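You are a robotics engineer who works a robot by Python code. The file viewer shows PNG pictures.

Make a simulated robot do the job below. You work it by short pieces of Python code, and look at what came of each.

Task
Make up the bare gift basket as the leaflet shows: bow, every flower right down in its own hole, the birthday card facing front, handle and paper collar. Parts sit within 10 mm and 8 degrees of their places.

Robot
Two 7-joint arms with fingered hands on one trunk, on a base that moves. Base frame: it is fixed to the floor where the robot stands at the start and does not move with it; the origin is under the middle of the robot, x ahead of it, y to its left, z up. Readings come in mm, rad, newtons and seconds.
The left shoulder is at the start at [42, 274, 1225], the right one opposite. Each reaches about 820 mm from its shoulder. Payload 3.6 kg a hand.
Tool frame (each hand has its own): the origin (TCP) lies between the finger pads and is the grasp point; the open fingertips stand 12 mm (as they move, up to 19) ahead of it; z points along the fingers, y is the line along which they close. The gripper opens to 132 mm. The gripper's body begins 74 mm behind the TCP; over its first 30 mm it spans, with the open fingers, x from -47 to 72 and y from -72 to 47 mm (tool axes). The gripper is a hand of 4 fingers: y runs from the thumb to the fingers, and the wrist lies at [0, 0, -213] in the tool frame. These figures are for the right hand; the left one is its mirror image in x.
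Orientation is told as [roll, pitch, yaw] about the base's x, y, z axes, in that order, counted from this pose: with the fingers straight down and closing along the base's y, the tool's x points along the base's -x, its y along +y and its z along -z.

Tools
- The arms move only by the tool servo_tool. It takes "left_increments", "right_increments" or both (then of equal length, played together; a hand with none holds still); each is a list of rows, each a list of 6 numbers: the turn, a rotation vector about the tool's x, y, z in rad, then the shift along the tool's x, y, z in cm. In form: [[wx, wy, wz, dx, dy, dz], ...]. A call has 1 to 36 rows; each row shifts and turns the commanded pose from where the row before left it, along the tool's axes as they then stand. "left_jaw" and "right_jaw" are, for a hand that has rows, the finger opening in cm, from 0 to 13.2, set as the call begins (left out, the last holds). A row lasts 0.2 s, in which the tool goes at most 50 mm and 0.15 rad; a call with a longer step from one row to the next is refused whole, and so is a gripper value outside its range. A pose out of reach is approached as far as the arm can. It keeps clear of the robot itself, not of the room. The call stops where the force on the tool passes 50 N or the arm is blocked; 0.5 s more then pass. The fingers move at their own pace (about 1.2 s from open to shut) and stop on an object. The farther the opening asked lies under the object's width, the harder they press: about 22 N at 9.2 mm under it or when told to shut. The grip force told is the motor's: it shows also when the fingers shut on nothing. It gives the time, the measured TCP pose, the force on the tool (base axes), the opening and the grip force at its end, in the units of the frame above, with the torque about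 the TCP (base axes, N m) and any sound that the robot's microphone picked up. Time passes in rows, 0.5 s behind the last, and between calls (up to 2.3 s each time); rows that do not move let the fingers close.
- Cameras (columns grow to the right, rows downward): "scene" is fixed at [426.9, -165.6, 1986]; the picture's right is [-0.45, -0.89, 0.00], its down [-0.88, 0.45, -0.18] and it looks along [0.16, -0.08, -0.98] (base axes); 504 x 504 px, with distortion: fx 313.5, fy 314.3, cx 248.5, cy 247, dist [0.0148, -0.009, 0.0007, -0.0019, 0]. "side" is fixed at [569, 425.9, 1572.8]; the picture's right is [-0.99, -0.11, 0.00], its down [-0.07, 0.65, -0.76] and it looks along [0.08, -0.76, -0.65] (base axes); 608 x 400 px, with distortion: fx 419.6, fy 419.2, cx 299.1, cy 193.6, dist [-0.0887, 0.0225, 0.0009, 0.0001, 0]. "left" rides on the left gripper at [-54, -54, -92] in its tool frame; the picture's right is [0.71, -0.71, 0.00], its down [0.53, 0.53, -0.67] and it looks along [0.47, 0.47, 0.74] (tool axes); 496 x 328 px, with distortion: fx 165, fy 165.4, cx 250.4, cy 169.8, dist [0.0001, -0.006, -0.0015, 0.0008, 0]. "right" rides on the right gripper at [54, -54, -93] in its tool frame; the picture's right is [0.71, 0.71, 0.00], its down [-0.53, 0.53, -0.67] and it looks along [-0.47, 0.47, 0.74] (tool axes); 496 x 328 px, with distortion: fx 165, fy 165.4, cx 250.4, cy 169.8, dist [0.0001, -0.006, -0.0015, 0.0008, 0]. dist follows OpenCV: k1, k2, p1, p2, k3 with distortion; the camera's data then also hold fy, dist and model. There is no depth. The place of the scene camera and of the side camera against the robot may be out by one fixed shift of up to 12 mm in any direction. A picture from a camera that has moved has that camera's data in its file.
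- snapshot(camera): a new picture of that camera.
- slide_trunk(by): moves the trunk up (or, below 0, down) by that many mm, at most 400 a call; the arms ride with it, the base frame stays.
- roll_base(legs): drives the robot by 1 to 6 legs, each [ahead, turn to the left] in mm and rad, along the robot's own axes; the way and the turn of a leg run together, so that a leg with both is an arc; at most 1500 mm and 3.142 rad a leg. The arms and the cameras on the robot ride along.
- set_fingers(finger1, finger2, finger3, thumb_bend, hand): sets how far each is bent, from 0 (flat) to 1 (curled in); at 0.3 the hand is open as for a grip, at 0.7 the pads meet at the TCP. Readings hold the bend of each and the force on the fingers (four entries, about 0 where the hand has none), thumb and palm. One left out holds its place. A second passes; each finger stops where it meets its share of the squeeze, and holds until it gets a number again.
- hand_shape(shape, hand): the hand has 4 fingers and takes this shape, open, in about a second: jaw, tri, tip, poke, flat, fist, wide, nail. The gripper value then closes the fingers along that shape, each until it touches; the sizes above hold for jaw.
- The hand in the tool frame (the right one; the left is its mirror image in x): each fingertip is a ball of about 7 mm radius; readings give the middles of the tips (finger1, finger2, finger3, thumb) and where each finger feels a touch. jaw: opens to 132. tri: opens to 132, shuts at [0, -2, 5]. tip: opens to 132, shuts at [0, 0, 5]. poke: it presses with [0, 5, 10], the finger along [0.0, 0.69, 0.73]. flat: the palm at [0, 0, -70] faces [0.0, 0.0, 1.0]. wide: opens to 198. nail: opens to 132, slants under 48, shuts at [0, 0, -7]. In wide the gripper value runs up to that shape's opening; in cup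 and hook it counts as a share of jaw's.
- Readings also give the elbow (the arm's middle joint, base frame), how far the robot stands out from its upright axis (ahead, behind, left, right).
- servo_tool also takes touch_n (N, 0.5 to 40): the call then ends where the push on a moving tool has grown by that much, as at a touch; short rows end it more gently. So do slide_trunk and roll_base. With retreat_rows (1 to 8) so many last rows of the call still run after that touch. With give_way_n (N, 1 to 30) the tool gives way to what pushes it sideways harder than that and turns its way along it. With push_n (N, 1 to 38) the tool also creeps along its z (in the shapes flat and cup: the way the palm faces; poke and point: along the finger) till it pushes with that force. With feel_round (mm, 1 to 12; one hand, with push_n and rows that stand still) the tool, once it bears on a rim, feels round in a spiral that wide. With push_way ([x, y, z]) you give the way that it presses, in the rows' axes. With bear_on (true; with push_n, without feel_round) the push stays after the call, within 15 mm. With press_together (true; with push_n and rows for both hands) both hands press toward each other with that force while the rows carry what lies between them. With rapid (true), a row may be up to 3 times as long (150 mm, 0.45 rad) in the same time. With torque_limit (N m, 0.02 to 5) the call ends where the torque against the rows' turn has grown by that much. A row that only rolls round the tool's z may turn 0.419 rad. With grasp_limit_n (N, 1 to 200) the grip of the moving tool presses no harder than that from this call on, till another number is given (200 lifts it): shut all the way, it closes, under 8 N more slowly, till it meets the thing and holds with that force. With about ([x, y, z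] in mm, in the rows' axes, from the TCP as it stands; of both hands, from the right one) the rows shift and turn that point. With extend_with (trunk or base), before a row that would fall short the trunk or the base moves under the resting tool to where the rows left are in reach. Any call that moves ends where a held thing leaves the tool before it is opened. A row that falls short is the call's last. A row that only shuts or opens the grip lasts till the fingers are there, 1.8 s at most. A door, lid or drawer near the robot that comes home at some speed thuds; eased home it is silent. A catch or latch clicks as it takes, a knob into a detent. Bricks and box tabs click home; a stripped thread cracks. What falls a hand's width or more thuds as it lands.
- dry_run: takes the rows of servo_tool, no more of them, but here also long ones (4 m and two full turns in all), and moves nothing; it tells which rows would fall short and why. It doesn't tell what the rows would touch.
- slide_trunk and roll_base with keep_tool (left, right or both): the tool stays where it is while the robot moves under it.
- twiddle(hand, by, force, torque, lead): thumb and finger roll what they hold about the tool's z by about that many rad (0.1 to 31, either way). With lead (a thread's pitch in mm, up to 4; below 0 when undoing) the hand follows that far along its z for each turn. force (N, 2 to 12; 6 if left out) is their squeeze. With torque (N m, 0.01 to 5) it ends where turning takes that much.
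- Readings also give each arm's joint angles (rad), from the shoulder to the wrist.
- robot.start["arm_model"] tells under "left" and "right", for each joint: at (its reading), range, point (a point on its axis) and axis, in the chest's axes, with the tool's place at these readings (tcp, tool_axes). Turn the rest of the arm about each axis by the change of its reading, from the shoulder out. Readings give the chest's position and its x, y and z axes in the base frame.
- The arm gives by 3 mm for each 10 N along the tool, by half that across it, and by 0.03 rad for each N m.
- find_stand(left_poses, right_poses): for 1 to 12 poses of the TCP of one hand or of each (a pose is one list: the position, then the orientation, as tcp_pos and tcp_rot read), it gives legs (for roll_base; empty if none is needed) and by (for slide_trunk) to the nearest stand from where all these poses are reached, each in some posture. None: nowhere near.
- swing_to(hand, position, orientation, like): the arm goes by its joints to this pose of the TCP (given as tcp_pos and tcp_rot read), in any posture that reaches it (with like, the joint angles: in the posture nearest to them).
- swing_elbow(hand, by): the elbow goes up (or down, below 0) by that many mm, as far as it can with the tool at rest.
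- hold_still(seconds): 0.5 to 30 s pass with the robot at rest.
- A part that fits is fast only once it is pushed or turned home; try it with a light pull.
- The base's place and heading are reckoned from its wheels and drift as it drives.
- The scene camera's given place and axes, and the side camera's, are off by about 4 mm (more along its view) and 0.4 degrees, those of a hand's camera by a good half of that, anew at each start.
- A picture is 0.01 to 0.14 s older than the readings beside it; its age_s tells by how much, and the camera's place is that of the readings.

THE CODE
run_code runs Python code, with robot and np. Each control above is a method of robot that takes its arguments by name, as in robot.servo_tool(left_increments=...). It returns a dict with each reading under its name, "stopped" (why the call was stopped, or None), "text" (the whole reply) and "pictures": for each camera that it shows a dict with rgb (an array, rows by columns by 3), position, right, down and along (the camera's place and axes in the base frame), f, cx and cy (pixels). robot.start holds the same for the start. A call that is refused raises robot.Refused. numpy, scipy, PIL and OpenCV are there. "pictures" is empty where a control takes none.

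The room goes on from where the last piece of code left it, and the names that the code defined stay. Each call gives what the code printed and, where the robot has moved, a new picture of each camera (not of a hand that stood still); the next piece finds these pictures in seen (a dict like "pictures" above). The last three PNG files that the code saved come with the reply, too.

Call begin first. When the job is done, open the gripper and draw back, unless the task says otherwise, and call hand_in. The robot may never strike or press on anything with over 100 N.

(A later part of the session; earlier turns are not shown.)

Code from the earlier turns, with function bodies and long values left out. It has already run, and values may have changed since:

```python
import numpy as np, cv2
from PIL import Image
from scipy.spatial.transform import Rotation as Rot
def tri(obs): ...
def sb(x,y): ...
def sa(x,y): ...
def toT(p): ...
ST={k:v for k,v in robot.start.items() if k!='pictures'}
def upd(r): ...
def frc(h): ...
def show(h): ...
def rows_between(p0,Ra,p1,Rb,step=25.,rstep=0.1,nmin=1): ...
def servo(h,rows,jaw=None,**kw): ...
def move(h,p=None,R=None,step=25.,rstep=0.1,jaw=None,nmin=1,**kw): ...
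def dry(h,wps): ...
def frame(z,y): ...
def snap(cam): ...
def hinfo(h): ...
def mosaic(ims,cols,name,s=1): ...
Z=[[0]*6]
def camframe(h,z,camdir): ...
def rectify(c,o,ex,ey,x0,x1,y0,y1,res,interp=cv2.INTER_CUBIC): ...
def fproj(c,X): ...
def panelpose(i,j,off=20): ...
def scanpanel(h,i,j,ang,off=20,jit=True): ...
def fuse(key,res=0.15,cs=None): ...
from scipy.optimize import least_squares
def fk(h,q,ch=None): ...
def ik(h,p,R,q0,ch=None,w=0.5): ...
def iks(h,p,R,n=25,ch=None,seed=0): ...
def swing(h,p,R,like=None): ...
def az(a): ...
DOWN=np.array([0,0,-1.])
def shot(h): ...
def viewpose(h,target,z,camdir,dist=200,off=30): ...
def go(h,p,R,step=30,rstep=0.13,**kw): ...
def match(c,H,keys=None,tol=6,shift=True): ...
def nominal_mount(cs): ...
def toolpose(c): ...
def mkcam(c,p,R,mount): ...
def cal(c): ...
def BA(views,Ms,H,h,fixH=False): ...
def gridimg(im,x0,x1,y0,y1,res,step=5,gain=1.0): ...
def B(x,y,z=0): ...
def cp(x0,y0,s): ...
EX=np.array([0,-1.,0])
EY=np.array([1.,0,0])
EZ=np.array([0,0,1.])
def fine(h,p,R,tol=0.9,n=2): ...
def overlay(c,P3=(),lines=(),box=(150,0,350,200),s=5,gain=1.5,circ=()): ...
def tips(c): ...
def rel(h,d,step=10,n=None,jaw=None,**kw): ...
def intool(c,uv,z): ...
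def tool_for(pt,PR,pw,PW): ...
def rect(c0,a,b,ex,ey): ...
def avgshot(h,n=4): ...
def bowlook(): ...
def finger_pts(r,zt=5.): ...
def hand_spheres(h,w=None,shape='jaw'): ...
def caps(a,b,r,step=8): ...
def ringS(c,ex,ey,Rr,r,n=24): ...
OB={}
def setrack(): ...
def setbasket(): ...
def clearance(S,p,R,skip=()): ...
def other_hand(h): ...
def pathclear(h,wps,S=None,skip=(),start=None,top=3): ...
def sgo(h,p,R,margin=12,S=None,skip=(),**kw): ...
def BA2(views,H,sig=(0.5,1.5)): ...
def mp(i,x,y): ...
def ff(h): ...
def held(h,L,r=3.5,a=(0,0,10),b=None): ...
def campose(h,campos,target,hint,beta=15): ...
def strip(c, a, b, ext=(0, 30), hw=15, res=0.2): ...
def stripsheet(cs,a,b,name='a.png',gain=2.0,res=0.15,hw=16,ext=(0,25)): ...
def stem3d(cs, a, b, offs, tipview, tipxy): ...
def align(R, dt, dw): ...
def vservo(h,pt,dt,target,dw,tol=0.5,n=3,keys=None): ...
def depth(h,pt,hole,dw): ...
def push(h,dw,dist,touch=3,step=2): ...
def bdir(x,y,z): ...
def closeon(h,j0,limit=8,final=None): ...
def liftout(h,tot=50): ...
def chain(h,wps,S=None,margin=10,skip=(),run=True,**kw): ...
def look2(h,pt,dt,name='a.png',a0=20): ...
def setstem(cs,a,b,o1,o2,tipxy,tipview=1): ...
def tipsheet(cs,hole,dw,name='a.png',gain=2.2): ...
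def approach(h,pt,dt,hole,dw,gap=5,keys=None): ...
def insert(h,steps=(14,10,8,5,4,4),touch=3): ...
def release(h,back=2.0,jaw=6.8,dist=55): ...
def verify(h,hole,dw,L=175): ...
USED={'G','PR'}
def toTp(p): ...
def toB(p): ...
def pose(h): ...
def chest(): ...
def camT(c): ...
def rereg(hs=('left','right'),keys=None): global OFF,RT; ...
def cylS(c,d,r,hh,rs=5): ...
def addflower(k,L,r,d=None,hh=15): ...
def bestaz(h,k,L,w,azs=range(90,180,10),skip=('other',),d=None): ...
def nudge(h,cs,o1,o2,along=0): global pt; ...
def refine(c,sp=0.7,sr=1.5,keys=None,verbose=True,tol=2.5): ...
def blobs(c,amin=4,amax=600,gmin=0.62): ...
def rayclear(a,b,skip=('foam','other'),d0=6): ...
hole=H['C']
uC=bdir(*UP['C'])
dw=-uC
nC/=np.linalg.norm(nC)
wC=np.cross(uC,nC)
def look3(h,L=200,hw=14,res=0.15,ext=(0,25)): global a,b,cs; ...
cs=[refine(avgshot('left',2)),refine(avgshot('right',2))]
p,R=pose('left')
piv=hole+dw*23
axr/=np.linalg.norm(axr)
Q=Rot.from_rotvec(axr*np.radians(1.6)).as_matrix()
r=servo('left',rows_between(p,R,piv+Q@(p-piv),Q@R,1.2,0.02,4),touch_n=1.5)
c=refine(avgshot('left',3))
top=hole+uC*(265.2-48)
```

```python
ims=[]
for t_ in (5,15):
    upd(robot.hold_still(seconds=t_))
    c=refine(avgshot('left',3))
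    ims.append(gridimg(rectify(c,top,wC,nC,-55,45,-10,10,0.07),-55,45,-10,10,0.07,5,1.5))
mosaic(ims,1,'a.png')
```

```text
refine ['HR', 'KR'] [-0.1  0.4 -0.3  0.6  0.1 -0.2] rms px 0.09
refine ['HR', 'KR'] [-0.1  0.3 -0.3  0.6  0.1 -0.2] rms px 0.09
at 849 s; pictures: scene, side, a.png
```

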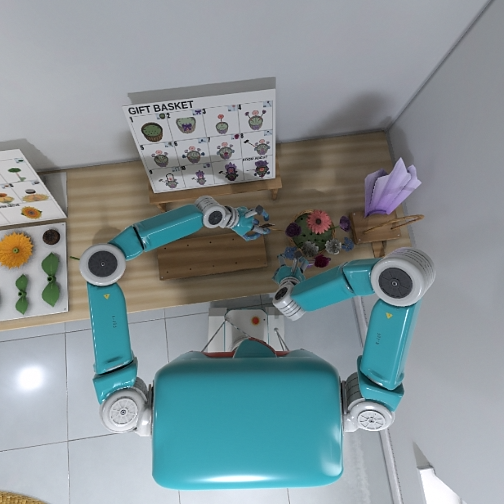

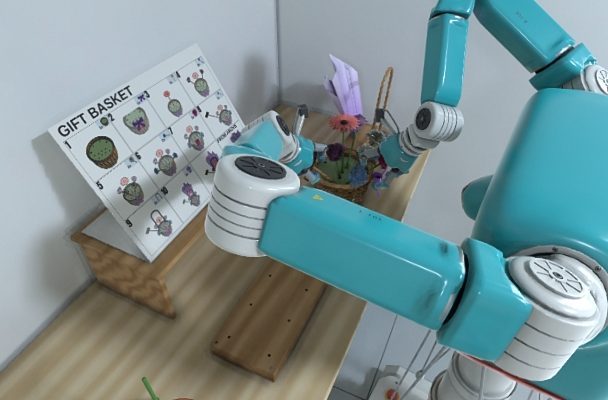

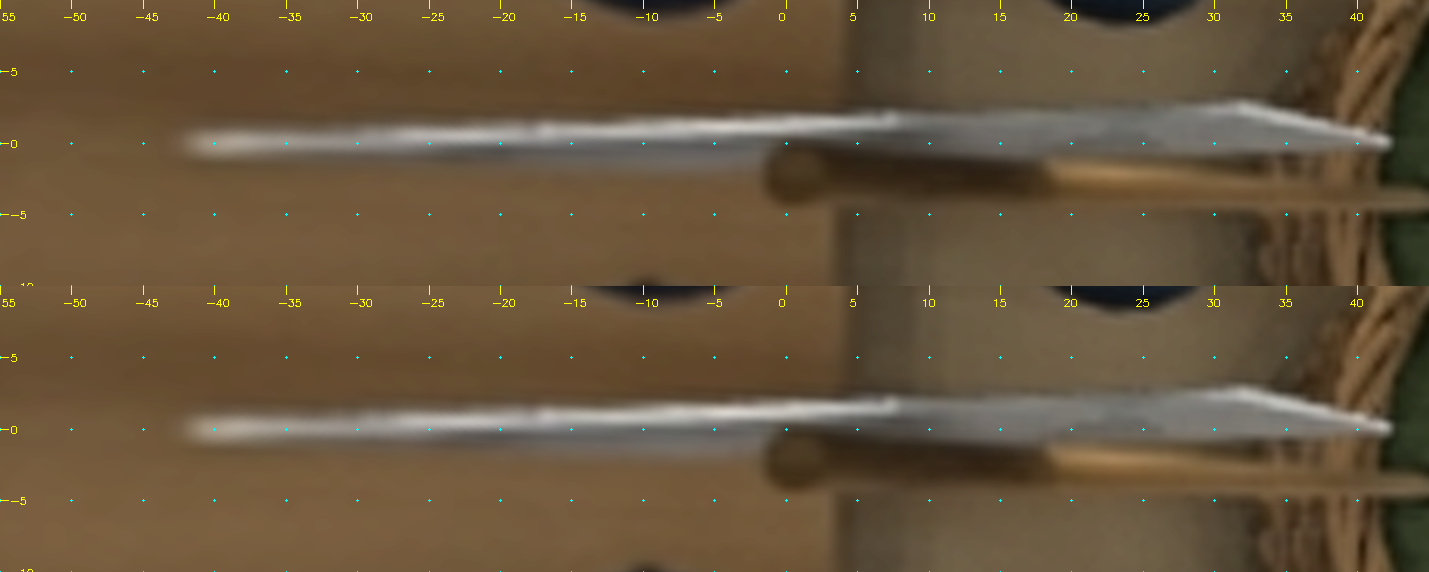

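```python
p,R=pose('left')
r=rel('left',uC*45,step=6,touch_n=2);print(ff('left'))
USED.add('C')
pc_=hole+uC*(217-17.5)-wC*5+nC*2
OB['f_C']=np.r_[caps(hole,hole+uC*212-wC*5,3)]
for k in (-15,-5,5,15): OB['f_C']=np.r_[OB['f_C'],caps(pc_+uC*k-wC*35,pc_+uC*k+wC*35,3)]
r=rel('left',uC*30,step=10);show('left')
p,R=pose('right')
ok=chain('right',[(p+[0,0,80],R),(np.array([580,-260,1150.]),camframe('right',[0.1,0,-1],az(-40)))],margin=12);show('right')
c=cal(avgshot('right',2));c2=cal(avgshot('left',2))
mosaic([overlay(c,box=(50,0,450,250),s=2.5,gain=1.3),overlay(c2,box=(50,0,450,250),s=2.5,gain=1.5)],1,'a.png')
```

```text
[0.0, 0.0, 0.1, 0.0]
left p [ 698.6  -61.3 1082.6] z [-0.105 -0.682 -0.724] y [ 0.695  0.471 -0.544] F [0.3 0.1 0.5] w 40.1 g 0.0 elb [ 586.  333. 1300.] q [ 1.73  0.78 -1.62  1.52  2.42 -0.73  1.62] stop None
[('f_WL', 37), ('f_BL', 52), ('f_PL', 62)] every row is in reach
right p [ 579.6 -259.6 1149.6] z [ 0.105  0.001 -0.994] y [-0.991 -0.086 -0.105] F [-0.3 -0.3  0.3] w 59.0 g 0.1 elb [ 360. -462. 1426.] q [ 2.27  1.17 -1.95  2.   -1.05  1.22  0.83] stop None
at 855 s; pictures: scene, right, left, side, a.png
```

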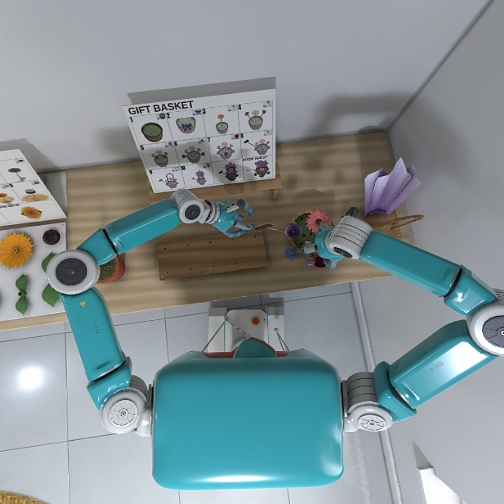

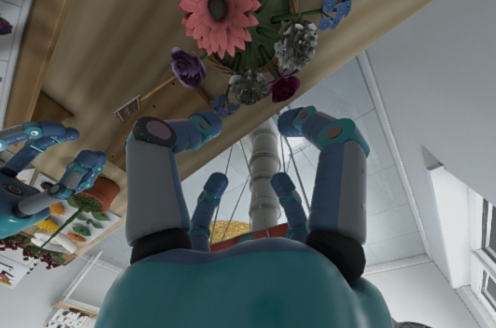

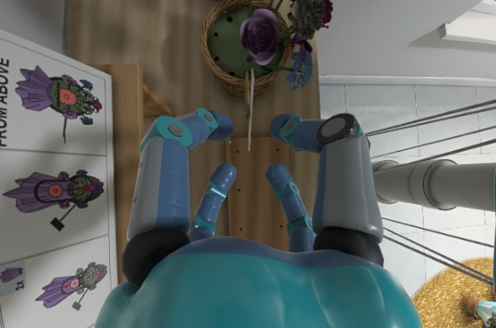

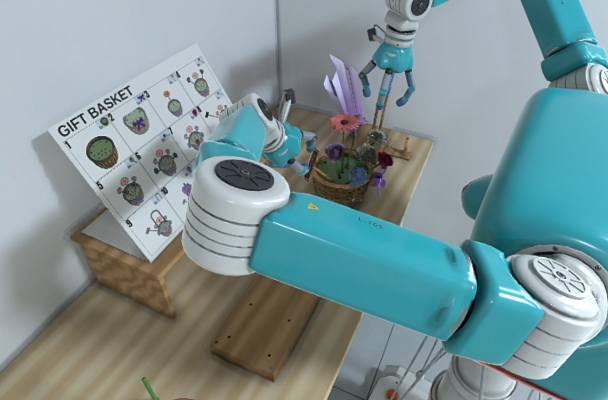

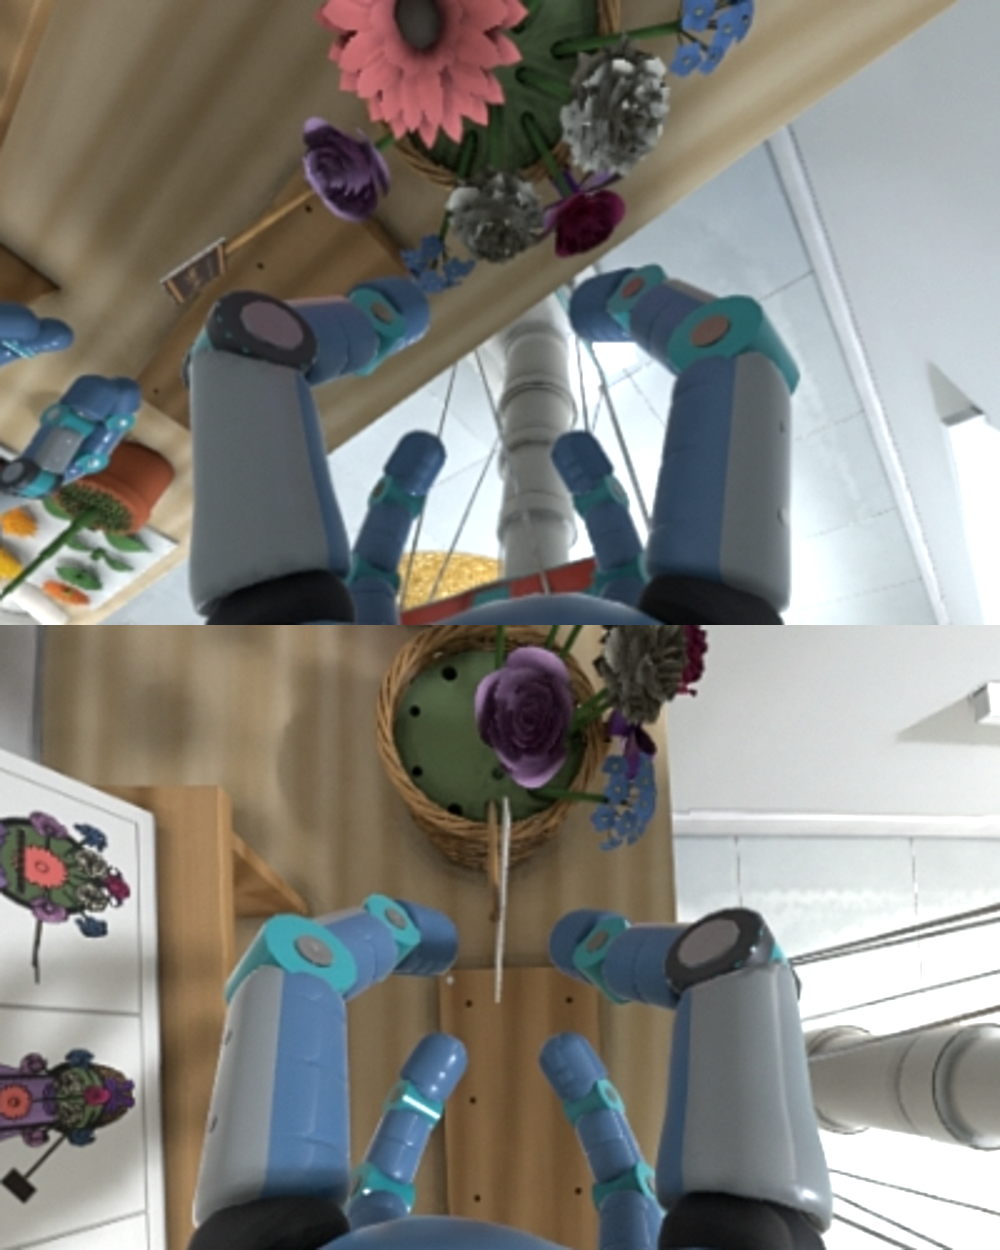

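```python
cardref=c2;cardpose=pose('left')
HV=[]
for P_,a_,z_ in [((640,-440,1150),20,DOWN),((656,-500,1130),90,DOWN),((590,-530,1100),130,(0.25,0,-1)),((540,-564,1040),150,(0.55,0,-1))]:
    R_=camframe('right',z_,az(a_))
    ok=chain('right',[(np.array(P_,float),R_)],margin=15)
    if not ok:break
    HV.append(cal(avgshot('right',2)));show('right')
K=[np.array(k,float) for k in [(656,-508,838),(656,-620,838),(656,-564,1065),(730,-564,845),(830,-565,1087)]]
mosaic([overlay(c,K,box=(60,0,440,260),s=2,gain=1.3) for c in HV],2,'a.png')
```

```text
[('f_G', 91), ('handle', 99), ('f_PR', 115)] every row is in reach
right p [ 639.4 -440.2 1150.5] z [-0.005 -0.001 -1.   ] y [-0.422 -0.907  0.003] F [0.3 0.1 0.6] w 59.0 g 0.0 elb [ 359. -507. 1365.] q [ 1.99  1.3  -1.86  1.48 -1.09  1.52 -0.81] stop None
[('handle', 57), ('collar', 115), ('f_PR', 120)] every row is in reach
right p [ 657.7 -500.4 1128.8] z [-0.001  0.001 -1.   ] y [ 0.707 -0.707 -0.002] F [ 0.2 -0.3 -0.2] w 59.0 g 0.0 elb [ 370. -518. 1342.] q [ 1.84  1.29 -1.78  1.28 -1.15  1.54 -2.21] stop None
[('handle', 37), ('wall', 105), ('collar', 122)] every row is in reach
right p [ 588.7 -529.8 1100.8] z [ 0.243  0.    -0.97 ] y [ 0.965 -0.099  0.242] F [-0.5 -0.5 -0.5] w 59.0 g 0.1 elb [ 254. -562. 1324.] q [ 1.76  1.7  -1.71  1.77 -1.31  1.25 -2.81] stop None
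[('handle', 39), ('wall', 72), ('f_PR', 133)] right hand would fall short: row 2 (row 2: joint 7 at its end (1 is at the shoulder); short by 30.0 mm and 0.14 rad; another posture of the arm reaches the last pose; with extend_with the robot looks for a place from which the rows are in reach)
at 863 s; pictures: scene, right, side, a.png
```

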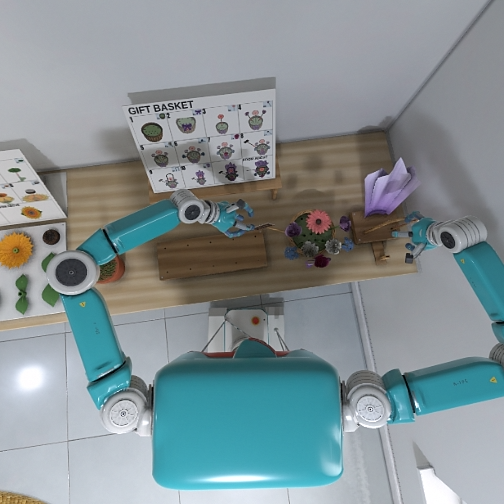

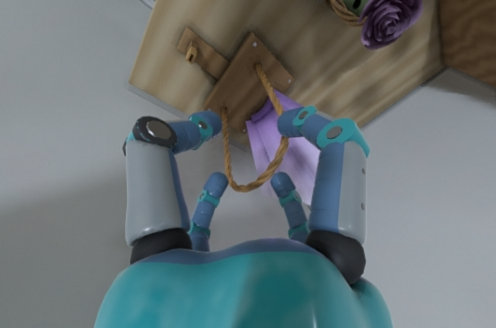

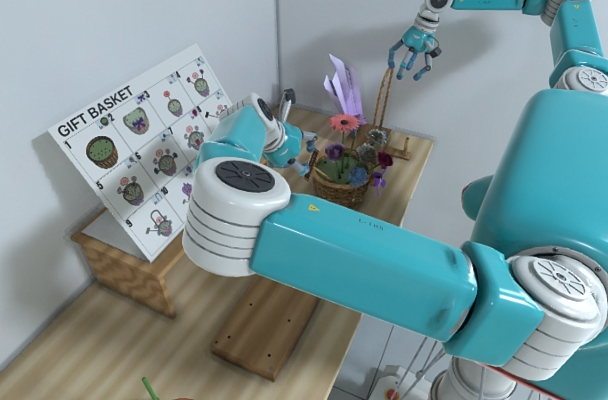

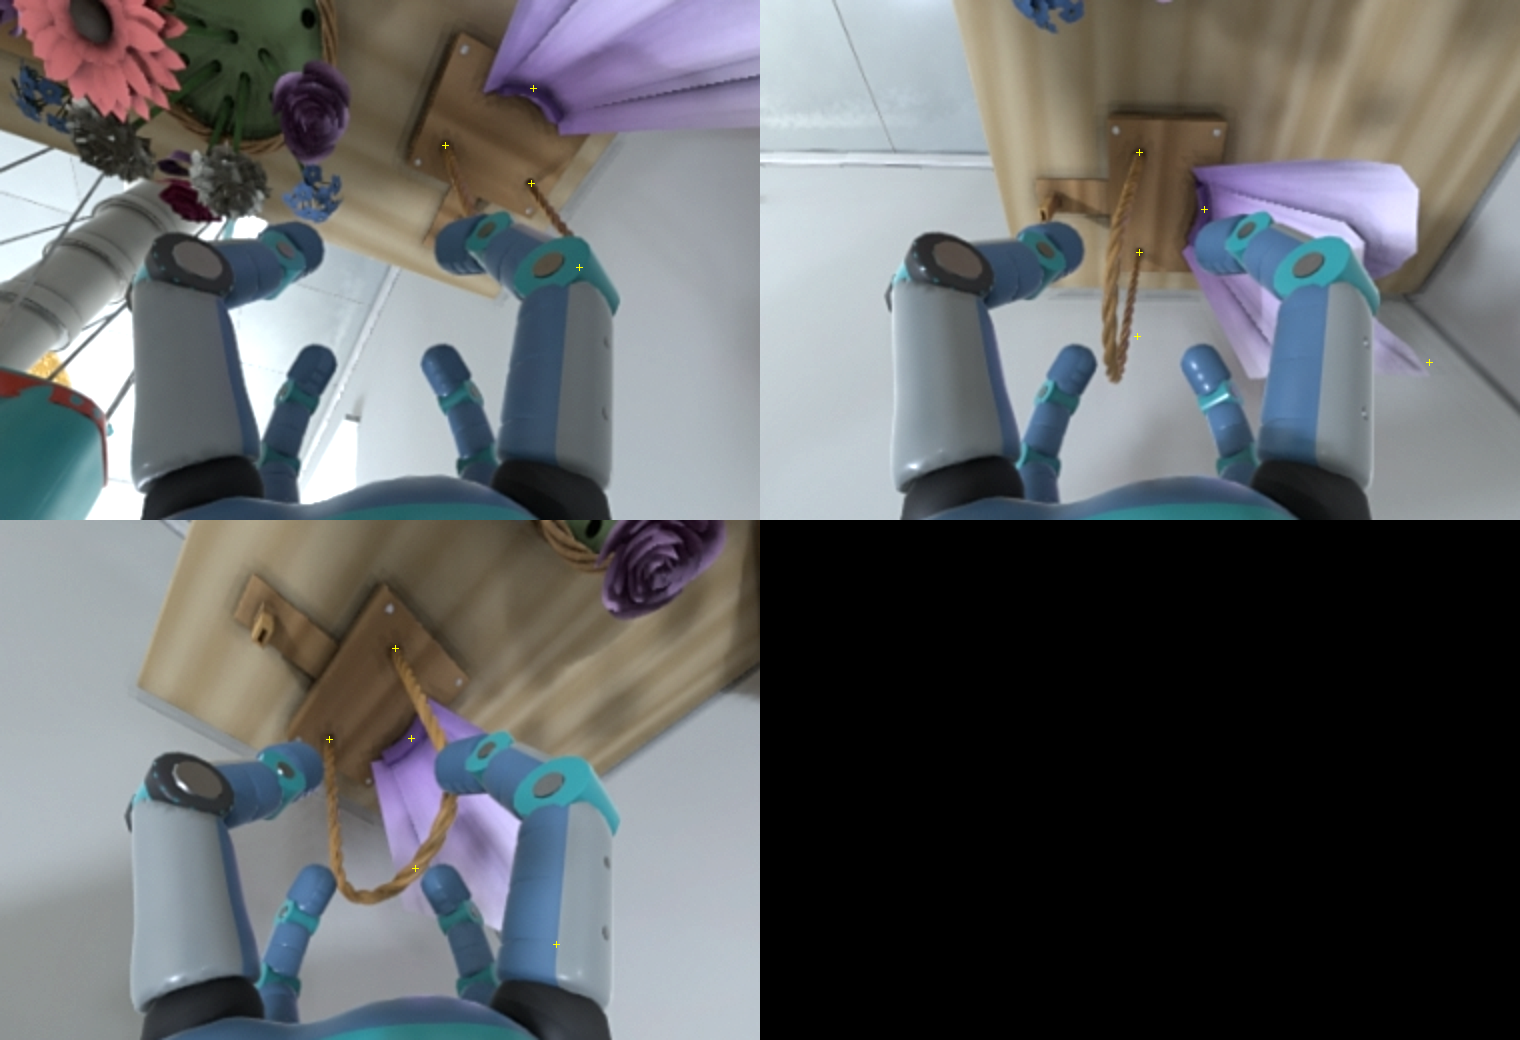

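```python
def px(x,y,ox=0,oy=0,s=2,bx0=60,by0=0): return np.array([(x-ox+.5)/s-.5+bx0,(y-oy+.5)/s-.5+by0])
fL,e=tri([(HV[0],px(445,146)),(HV[1],px(1139,152,760)),(HV[2],px(395,648,0,520))]);print(fL,e)
fR,e=tri([(HV[0],px(531,184)),(HV[1],px(1139,252,760)),(HV[2],px(329,739,0,520))]);print(fR,e)
lean=-0.05
up_=np.array([lean,0,1.]);up_/=np.linalg.norm(up_)
o_=np.array([656,-564,838.])
mosaic([gridimg(rectify(HV[2],o_,EX,up_,-80,80,-20,300,0.35),-80,80,-20,300,0.35,20,1.3),
        gridimg(rectify(HV[1],o_,EY,EZ,-60,60,-20,300,0.35),-60,60,-20,300,0.35,20,1.3),
        gridimg(rectify(HV[0],o_,EX,up_,-80,80,-20,300,0.35),-80,80,-20,300,0.35,20,1.3)],3,'a.png')
print(ff('right'))
```

```text
[ 655.77  -507.906  839.412] [0.622 0.551 0.355]
[ 655.613 -619.862  839.445] [0.682 0.637 0.311]
[0.0, 0.0, 0.0, 0.0]
at 863 s; pictures: a.png
```

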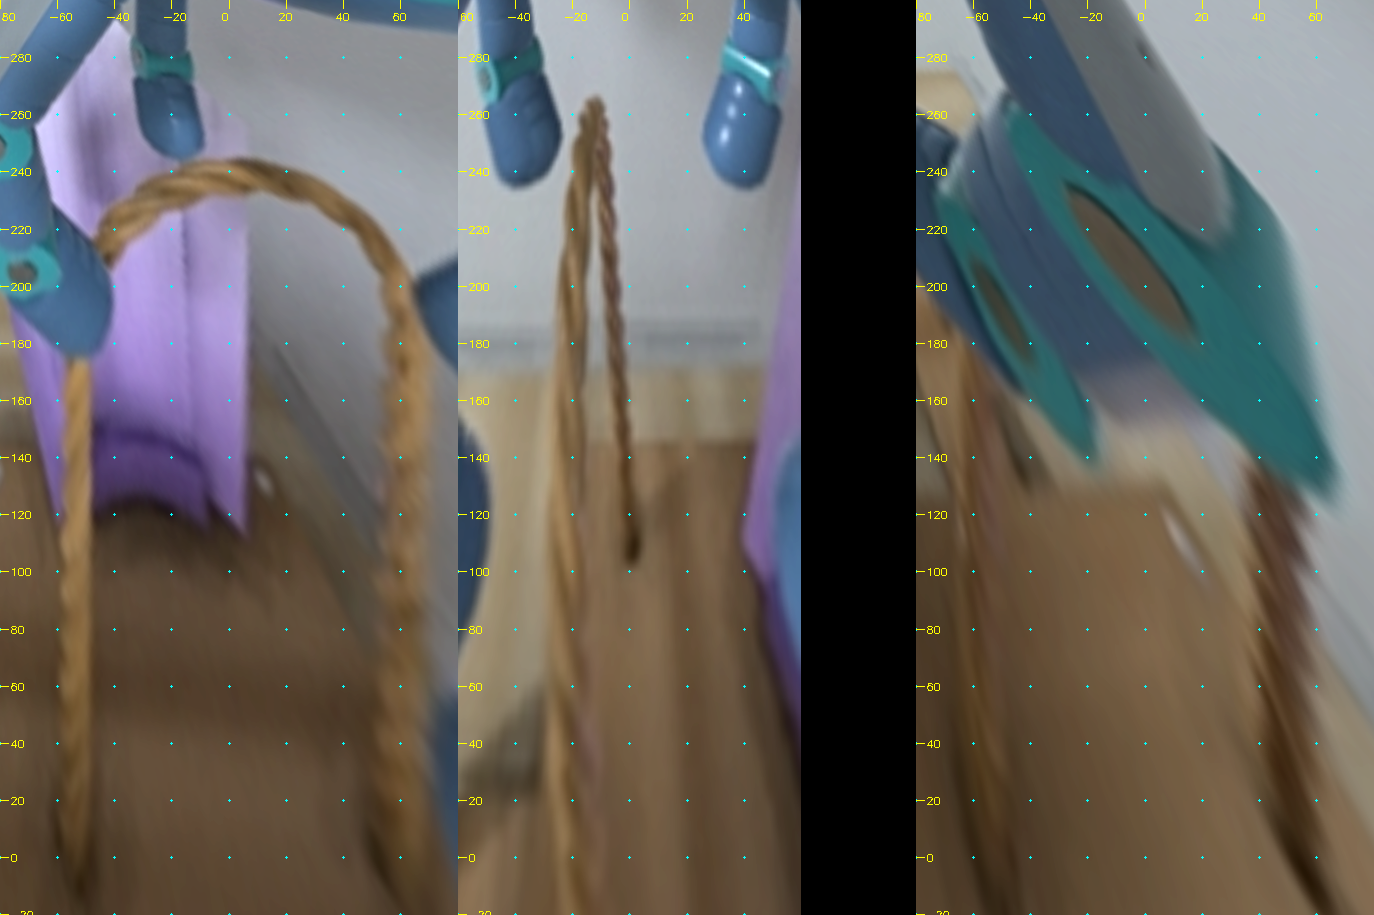

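```python
def arch(Hh,z0=0,hw=55.7,n=40):
    t=np.linspace(0,np.pi,n)
    A_=np.c_[-hw*np.cos(t),np.zeros(n),Hh-hw+hw*np.sin(t)]
    l=np.linspace(z0,Hh-hw,n)[:-1]
    return np.r_[np.c_[-hw+0*l,0*l,l],A_,np.c_[hw+0*l,0*l,l[::-1]]]
def archW(x):
    Q=Rot.from_euler('z',x[2]).as_matrix()@np.c_[EX,EY,EZ]@Rot.from_euler('x',x[3]).as_matrix()
    return arch(x[4],-10,n=80)@Q.T+[x[0],x[1],839]
clk=[[px(*q) for q in [(445,146),(452,165),(462,195),(531,184),(545,200),(565,228)]],
     [px(*q,760,0) for q in [(1139,152),(1131,178),(1121,215),(1114,260),(1111,310),(1112,360),(1115,376),(1139,252),(1134,285),(1129,320),(1123,355)]],
     [px(*q,0,520) for q in [(329,739),(331,780),(334,830),(338,868),(347,889),(366,897),(390,890),(412,876),(432,850),(447,815),(438,738),(425,708),(408,673),(395,648)]]]
def segd(U,q):
    a_,b_=U[:-1],U[1:];t=np.clip(((q-a_)*(b_-a_)).sum(1)/((b_-a_)**2).sum(1),0,1);return np.linalg.norm(a_+t[:,None]*(b_-a_)-q,axis=1).min()
def f(x):
    W=archW(x);return np.array([segd(fproj(c,W),q) for c,Q in zip(HV,clk) for q in Q])
s=least_squares(f,[656,-564,0,0.06,240],x_scale=[1,1,.01,.01,1],loss='soft_l1',f_scale=0.5);xh=s.x;print(xh,s.fun.round(1))
W=archW(xh);print(W[len(W)//2])
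OB['handle']=np.c_[W[::2],np.full(len(W[::2]),5.)]
mosaic([overlay(c,lines=[W],box=(150,30,380,230),s=3,gain=1.2) for c in HV],2,'a.png')
```

```text
[ 655.506 -564.392   -0.003    0.062  242.245] [0.2 0.3 1.  0.  0.6 0.1 0.1 0.2 0.1 0.5 0.3 0.  0.1 0.3 0.2 0.2 0.2 0.2 0.4 0.9 0.4 0.1 0.4 0.4 0.9 0.6 0.3 1.2 0.  0.5 0.5]
[ 640.399 -565.45  1080.763]
at 863 s; pictures: a.png
```

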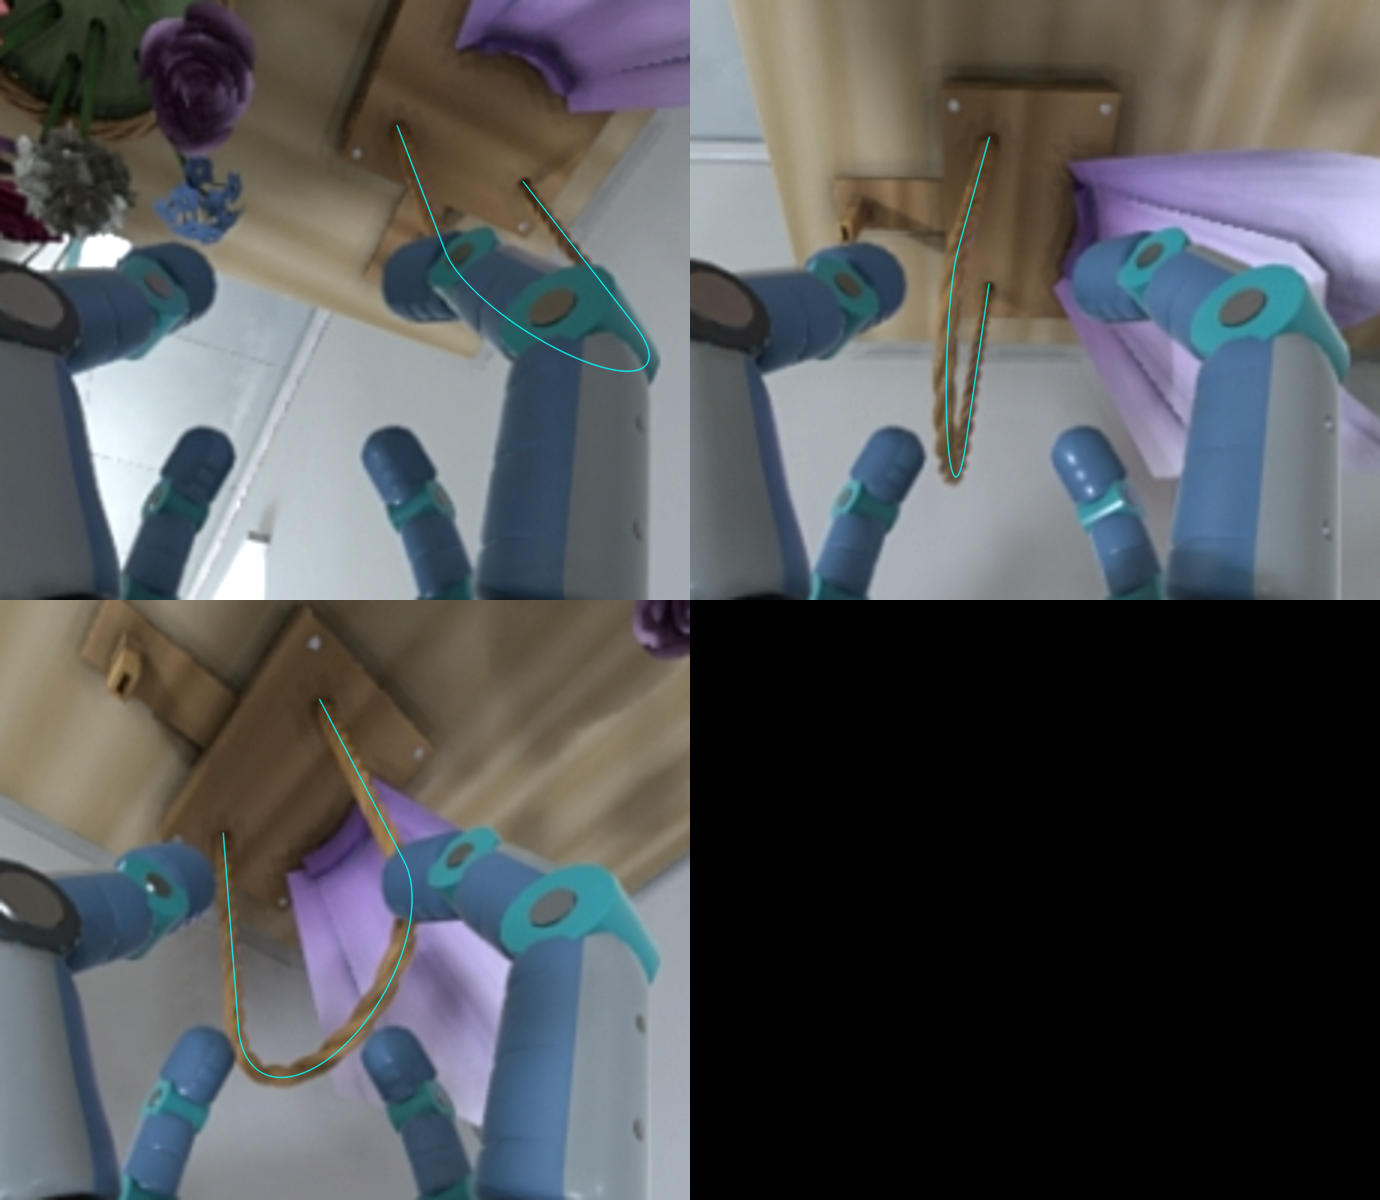

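```python
KV=[]
p,R=pose('right')
for P_,a_,z_ in [((600,-520,1150),110,(0.15,0,-1)),((720,-500,1150),100,(0.3,-0.1,-1)),((720,-560,1150),60,(0.3,-0.1,-1))]:
    R_=camframe('right',z_,az(a_))
    ok=chain('right',[(np.array(P_,float),R_)],margin=15)
    if not ok:break
    KV.append(cal(avgshot('right',2)));show('right')
mosaic([overlay(c,OB['collar'][::4,:3],box=(116,0,496,260),s=2,gain=1.2) for c in KV+[HV[1]]],2,'a.png')
```

```text
[('handle', 28), ('wall', 108), ('f_PR', 136)] every row is in reach
right p [ 601.  -519.4 1151.3] z [ 0.146  0.003 -0.989] y [ 0.894 -0.429  0.13 ] F [0.5 0.6 0.6] w 59.0 g 0.0 elb [ 282. -554. 1343.] q [ 1.87  1.59 -1.7   1.61 -1.23  1.46 -2.48] stop None
[('handle', 52), ('collar', 83), ('wall', 121)] every row is in reach
right p [ 721.2 -500.1 1149.1] z [ 0.288 -0.104 -0.952] y [ 0.762 -0.577  0.293] F [0.6 0.  0.1] w 59.0 g 0.0 elb [ 370. -515. 1337.] q [ 1.82  1.28 -1.67  1.31 -1.36  1.34 -2.27] stop None
[('handle', 60), ('collar', 77), ('wall', 80)] every row is in reach
right p [ 718.7 -559.6 1149.8] z [ 0.29  -0.094 -0.952] y [ 0.243 -0.955  0.168] F [-0.4  0.4 -0.2] w 59.0 g 0.1 elb [ 370. -520. 1331.] q [ 1.8   1.3  -1.71  1.13 -1.29  1.32 -1.81] stop None
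at 867 s; pictures: scene, right, side, a.png
```

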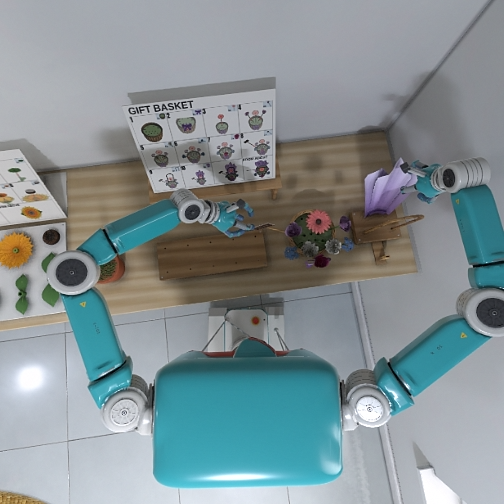

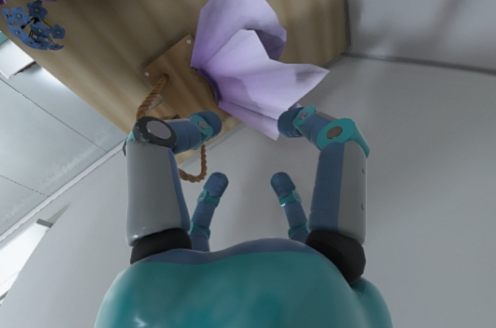

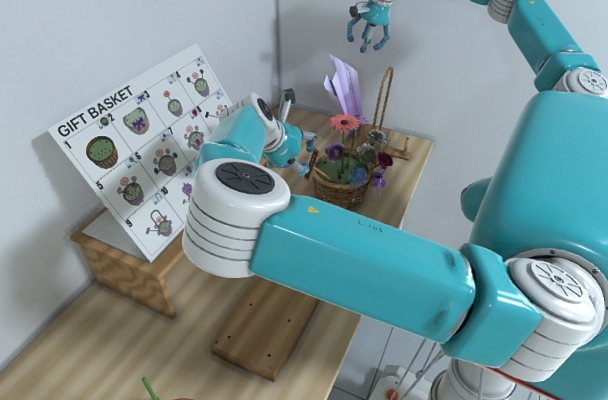

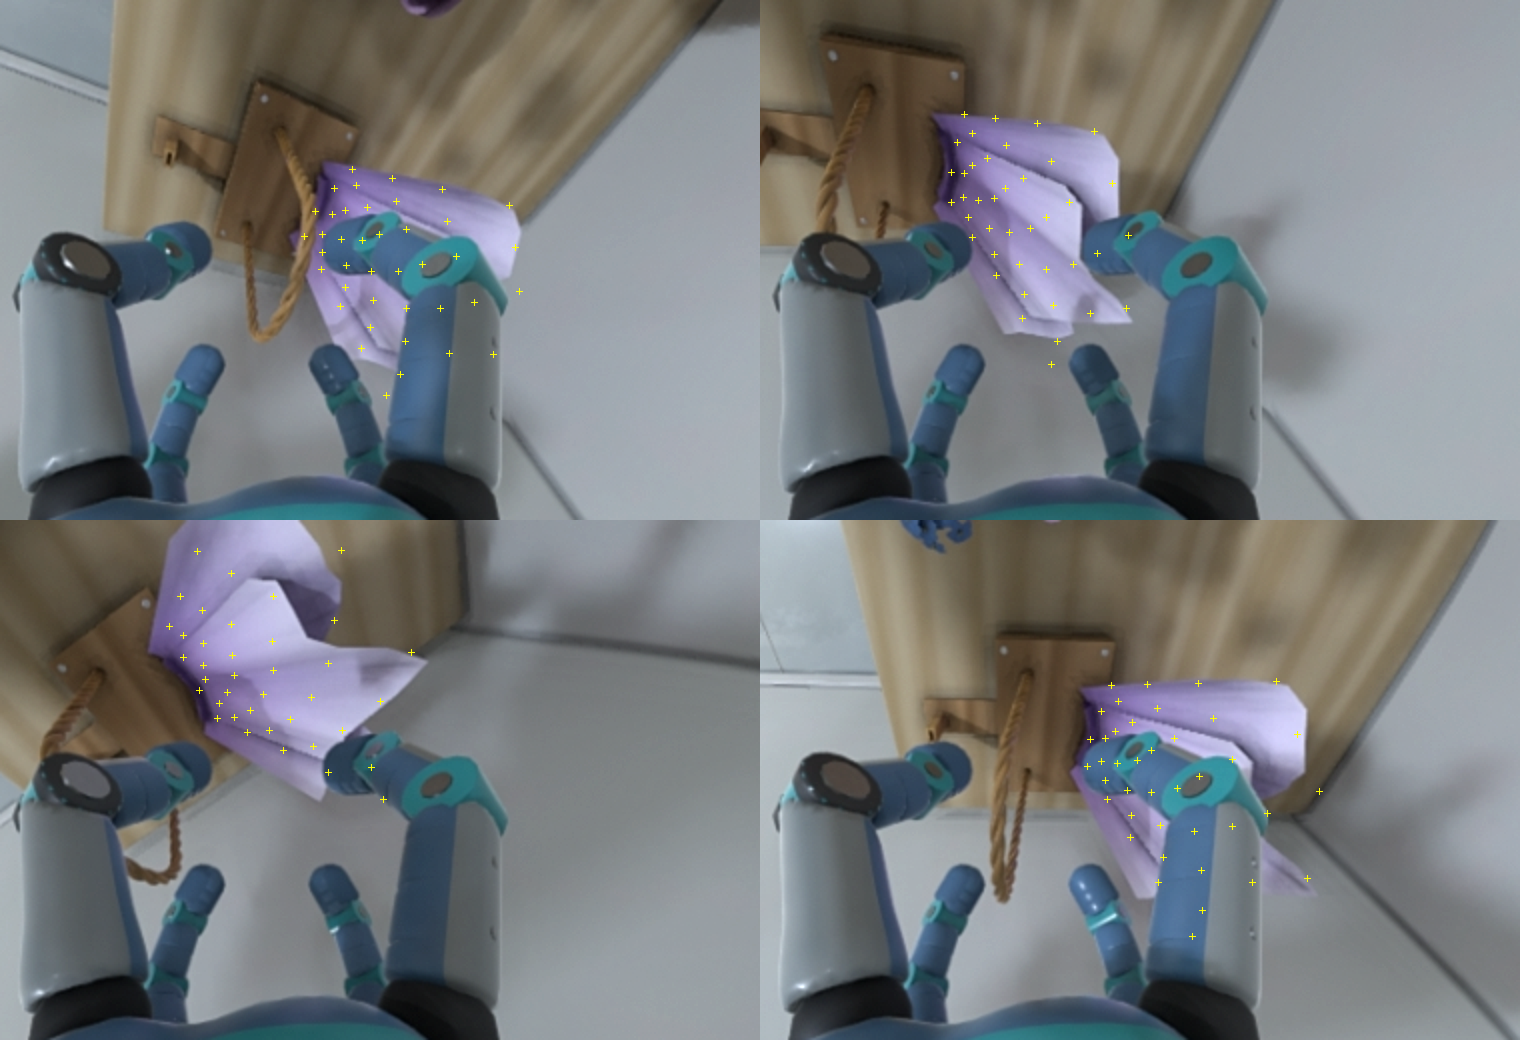

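```python
VA,VB,VC,VD=KV[0],KV[1],KV[2],HV[1]
pa=lambda x,y:px(x,y,0,0,2,116);pb=lambda x,y:px(x,y,760,0,2,116);pc2=lambda x,y:px(x,y,0,520,2,116);pd=lambda x,y:px(x,y,760,520,2,116)
KP={}
for k,obs in dict(bl=[(VA,pa(322,162)),(VB,pb(934,115)),(VC,pc2(150,652)),(VD,pd(1082,690))],
  br=[(VB,pb(935,207)),(VC,pc2(207,733)),(VD,pd(1072,769))],
  l1=[(VA,pa(513,203)),(VB,pb(1104,134)),(VD,pd(1288,684))],
  l2=[(VA,pa(521,232)),(VB,pb(1119,160)),(VD,pd(1305,710))],
  m1=[(VB,pb(1065,186)),(VC,pc2(254,578)),(VD,pd(1234,741))],
  m2=[(VB,pb(1081,205)),(VC,pc2(277,581)),(VD,pd(1251,760))],
  tip=[(VB,pb(1132,322)),(VC,pc2(428,661)),(VD,pd(1316,895))],
  r1=[(VA,pa(335,360)),(VB,pb(1005,333)),(VC,pc2(322,800)),(VD,pd(1140,898))]).items():
    X,e=tri(obs);KP[k]=X;print(k,X.round(1),e.round(1))
```

```text
bl [ 712.2 -520.7  851.4] [1.4 1.6 1.6 1.5]
br [ 711.2 -614.3  846.2] [1.  1.6 2.2]
l1 [ 800.3 -471.9 1024.2] [3.1 1.4 1.7]
l2 [ 807.6 -482.5 1038.7] [0.3 0.3 0.5]
m1 [ 786.6 -507.6 1019.8] [0.9 0.3 0.9]
m2 [ 793.2 -513.2 1034.8] [0.2 0.3 0.3]
tip [ 826.2 -567.7 1095.2] [0.3 0.1 0.3]
r1 [ 769.7 -680.1  995.3] [2.7 0.2 2.4 3.8]
at 867 s; pictures: none, as the robot has not moved
```

```python
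bm=np.array([727,-567,848.])
edges=[(KP['bl'],KP['l1']),(KP['bl'],KP['l2']),((KP['bl']+bm)/2,KP['m1']),((KP['bl']+bm)/2,KP['m2']),(bm,KP['tip']),(KP['br'],KP['r1']),
 (bm,(KP['tip']+KP['m2'])/2+[5,0,-15]),(bm,KP['tip']*0.5+KP['r1']*0.5),(KP['br'],np.array([800,-650,1040.])),(KP['bl'],np.array([835,-505,1030.])),(KP['bl'],bm),(bm,KP['br'])]
OB['collar']=np.concatenate([caps(a_,b_,8) for a_,b_ in edges])
up_h=np.array([-np.sin(xh[3]),0,np.cos(xh[3])]);toph=np.array([xh[0],xh[1],839])+up_h*xh[4];print(toph)
RH=camframe('right',-up_h,az(0));PH=toph+up_h*3.4
ok=chain('right',[(np.array([660,-555,1160.]),camframe('right',DOWN,az(30))),(PH+up_h*45,RH)],margin=15);show('right')
if ok:
    servo('right',Z*3,4.4)
    r=move('right',PH+up_h*22,RH,step=10)
    c=cal(avgshot('right',2));p,R=pose('right');show('right')
    Image.fromarray(overlay(c,[toph],lines=[W],box=(130,0,370,230),s=4,gain=1.2)).save('a.png')
```

```text
[ 640.402 -564.392 1080.774]
[('handle', 40), ('wall', 74), ('collar', 86)] every row is in reach
right p [ 638.3 -564.9 1128.4] z [ 0.062 -0.001 -0.998] y [-0.7   -0.713 -0.043] F [-0.7  0.2 -0.3] w 59.0 g 0.0 elb [ 338. -533. 1333.] q [ 1.86  1.41 -1.83  1.24 -1.15  1.49 -0.81] stop None
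right p [ 639.6 -563.4 1105.5] z [ 0.061 -0.002 -0.998] y [-0.706 -0.706 -0.042] F [-0.2  0.7  0.4] w 43.4 g 0.1 elb [ 336. -537. 1332.] q [ 1.82  1.41 -1.84  1.28 -1.16  1.44 -0.78] stop None
at 873 s; pictures: scene, right, side, a.png
```

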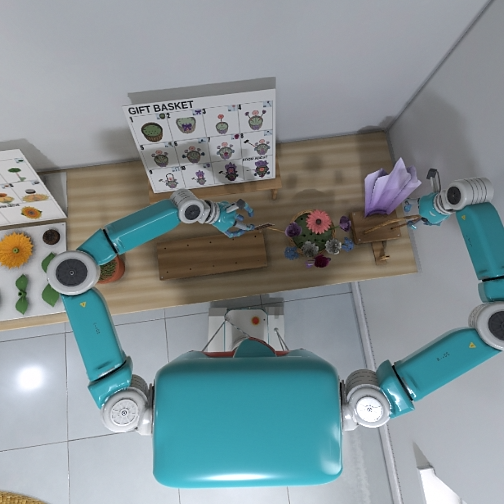

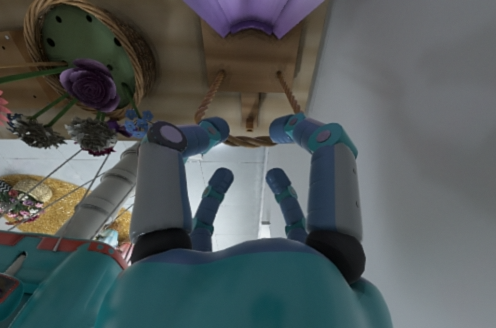

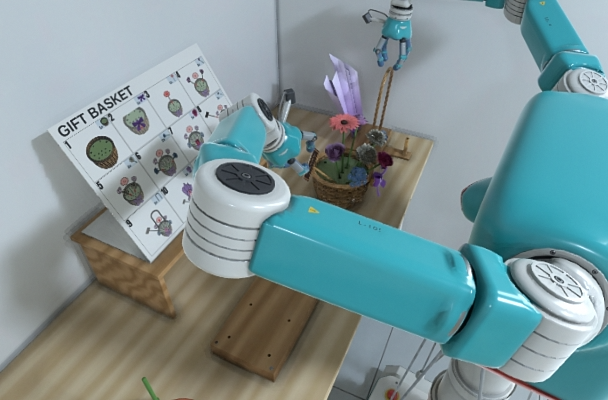

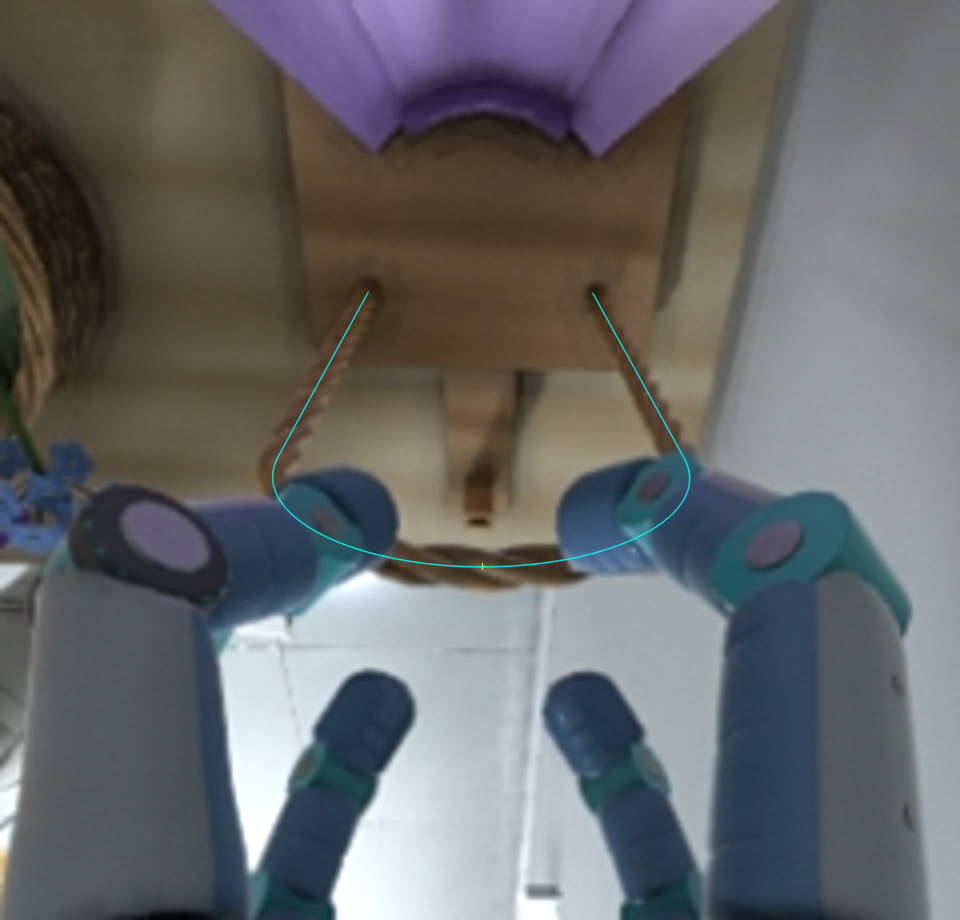

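```python
KV.append(c)
r=rel('right',PH+[0,0,0.3]-pose('right')[0],step=5,touch_n=2);show('right')
for j in (3.2,2.5):
    servo('right',Z*2,j,grasp_limit_n=7);print(j,ST['right_width'],ff('right'))
closeon('right',2.0,limit=7,final=0)
show('right');print(ST['right_fingertips'])
c=cal(avgshot('right',2));p,R=pose('right')
Image.fromarray(overlay(c,[toph],lines=[W],box=(130,0,370,230),s=4,gain=1.2)).save('a.png')
```

```text
right p [ 639.2 -565.2 1084.7] z [ 0.061 -0.002 -0.998] y [-0.706 -0.707 -0.042] F [-0.9  0.4  0.9] w 43.4 g 0.0 elb [ 336. -538. 1323.] q [ 1.78  1.41 -1.84  1.3  -1.17  1.39 -0.78] stop None
3.2 31.4 [0.0, 0.0, 0.0, 0.0]
2.5 26.0 [0.1, 0.0, 0.0, 0.1]
2.0 19.8 [0.0, 0.1, 0.0, 0.1]  [-1.1  0.5  0.3]
1.4 17.5 [5.4, 4.4, 4.2, 3.1] [[10.5, 3.6, 9.0], [4.0, 9.8, 10.8], [-9.4, -3.9, 10.7], [-2.8, -9.6, 6.5]] [ 0.  -0.9  0.8]
hold 17.7 [5.4, 4.5, 4.4, 3.5] [[9.5, 3.5, 9.3], [3.1, 10.3, 10.3], [-9.1, -3.9, 10.6], [-3.1, -9.0, 7.2]] [ 0.9 -0.3  0.8]
right p [ 639.  -565.3 1085. ] z [ 0.062 -0.    -0.998] y [-0.706 -0.707 -0.044] F [ 0.9 -0.3  0.8] w 17.7 g 6.4 elb [ 336. -538. 1323.] q [ 1.78  1.41 -1.84  1.3  -1.17  1.39 -0.78] stop None
[[11.9, -0.7, 3.4], [-0.5, 12.1, 2.6], [-11.6, 0.1, 3.6], [-0.6, -11.7, 3.3]]
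at 881 s; pictures: scene, right, side, a.png
```

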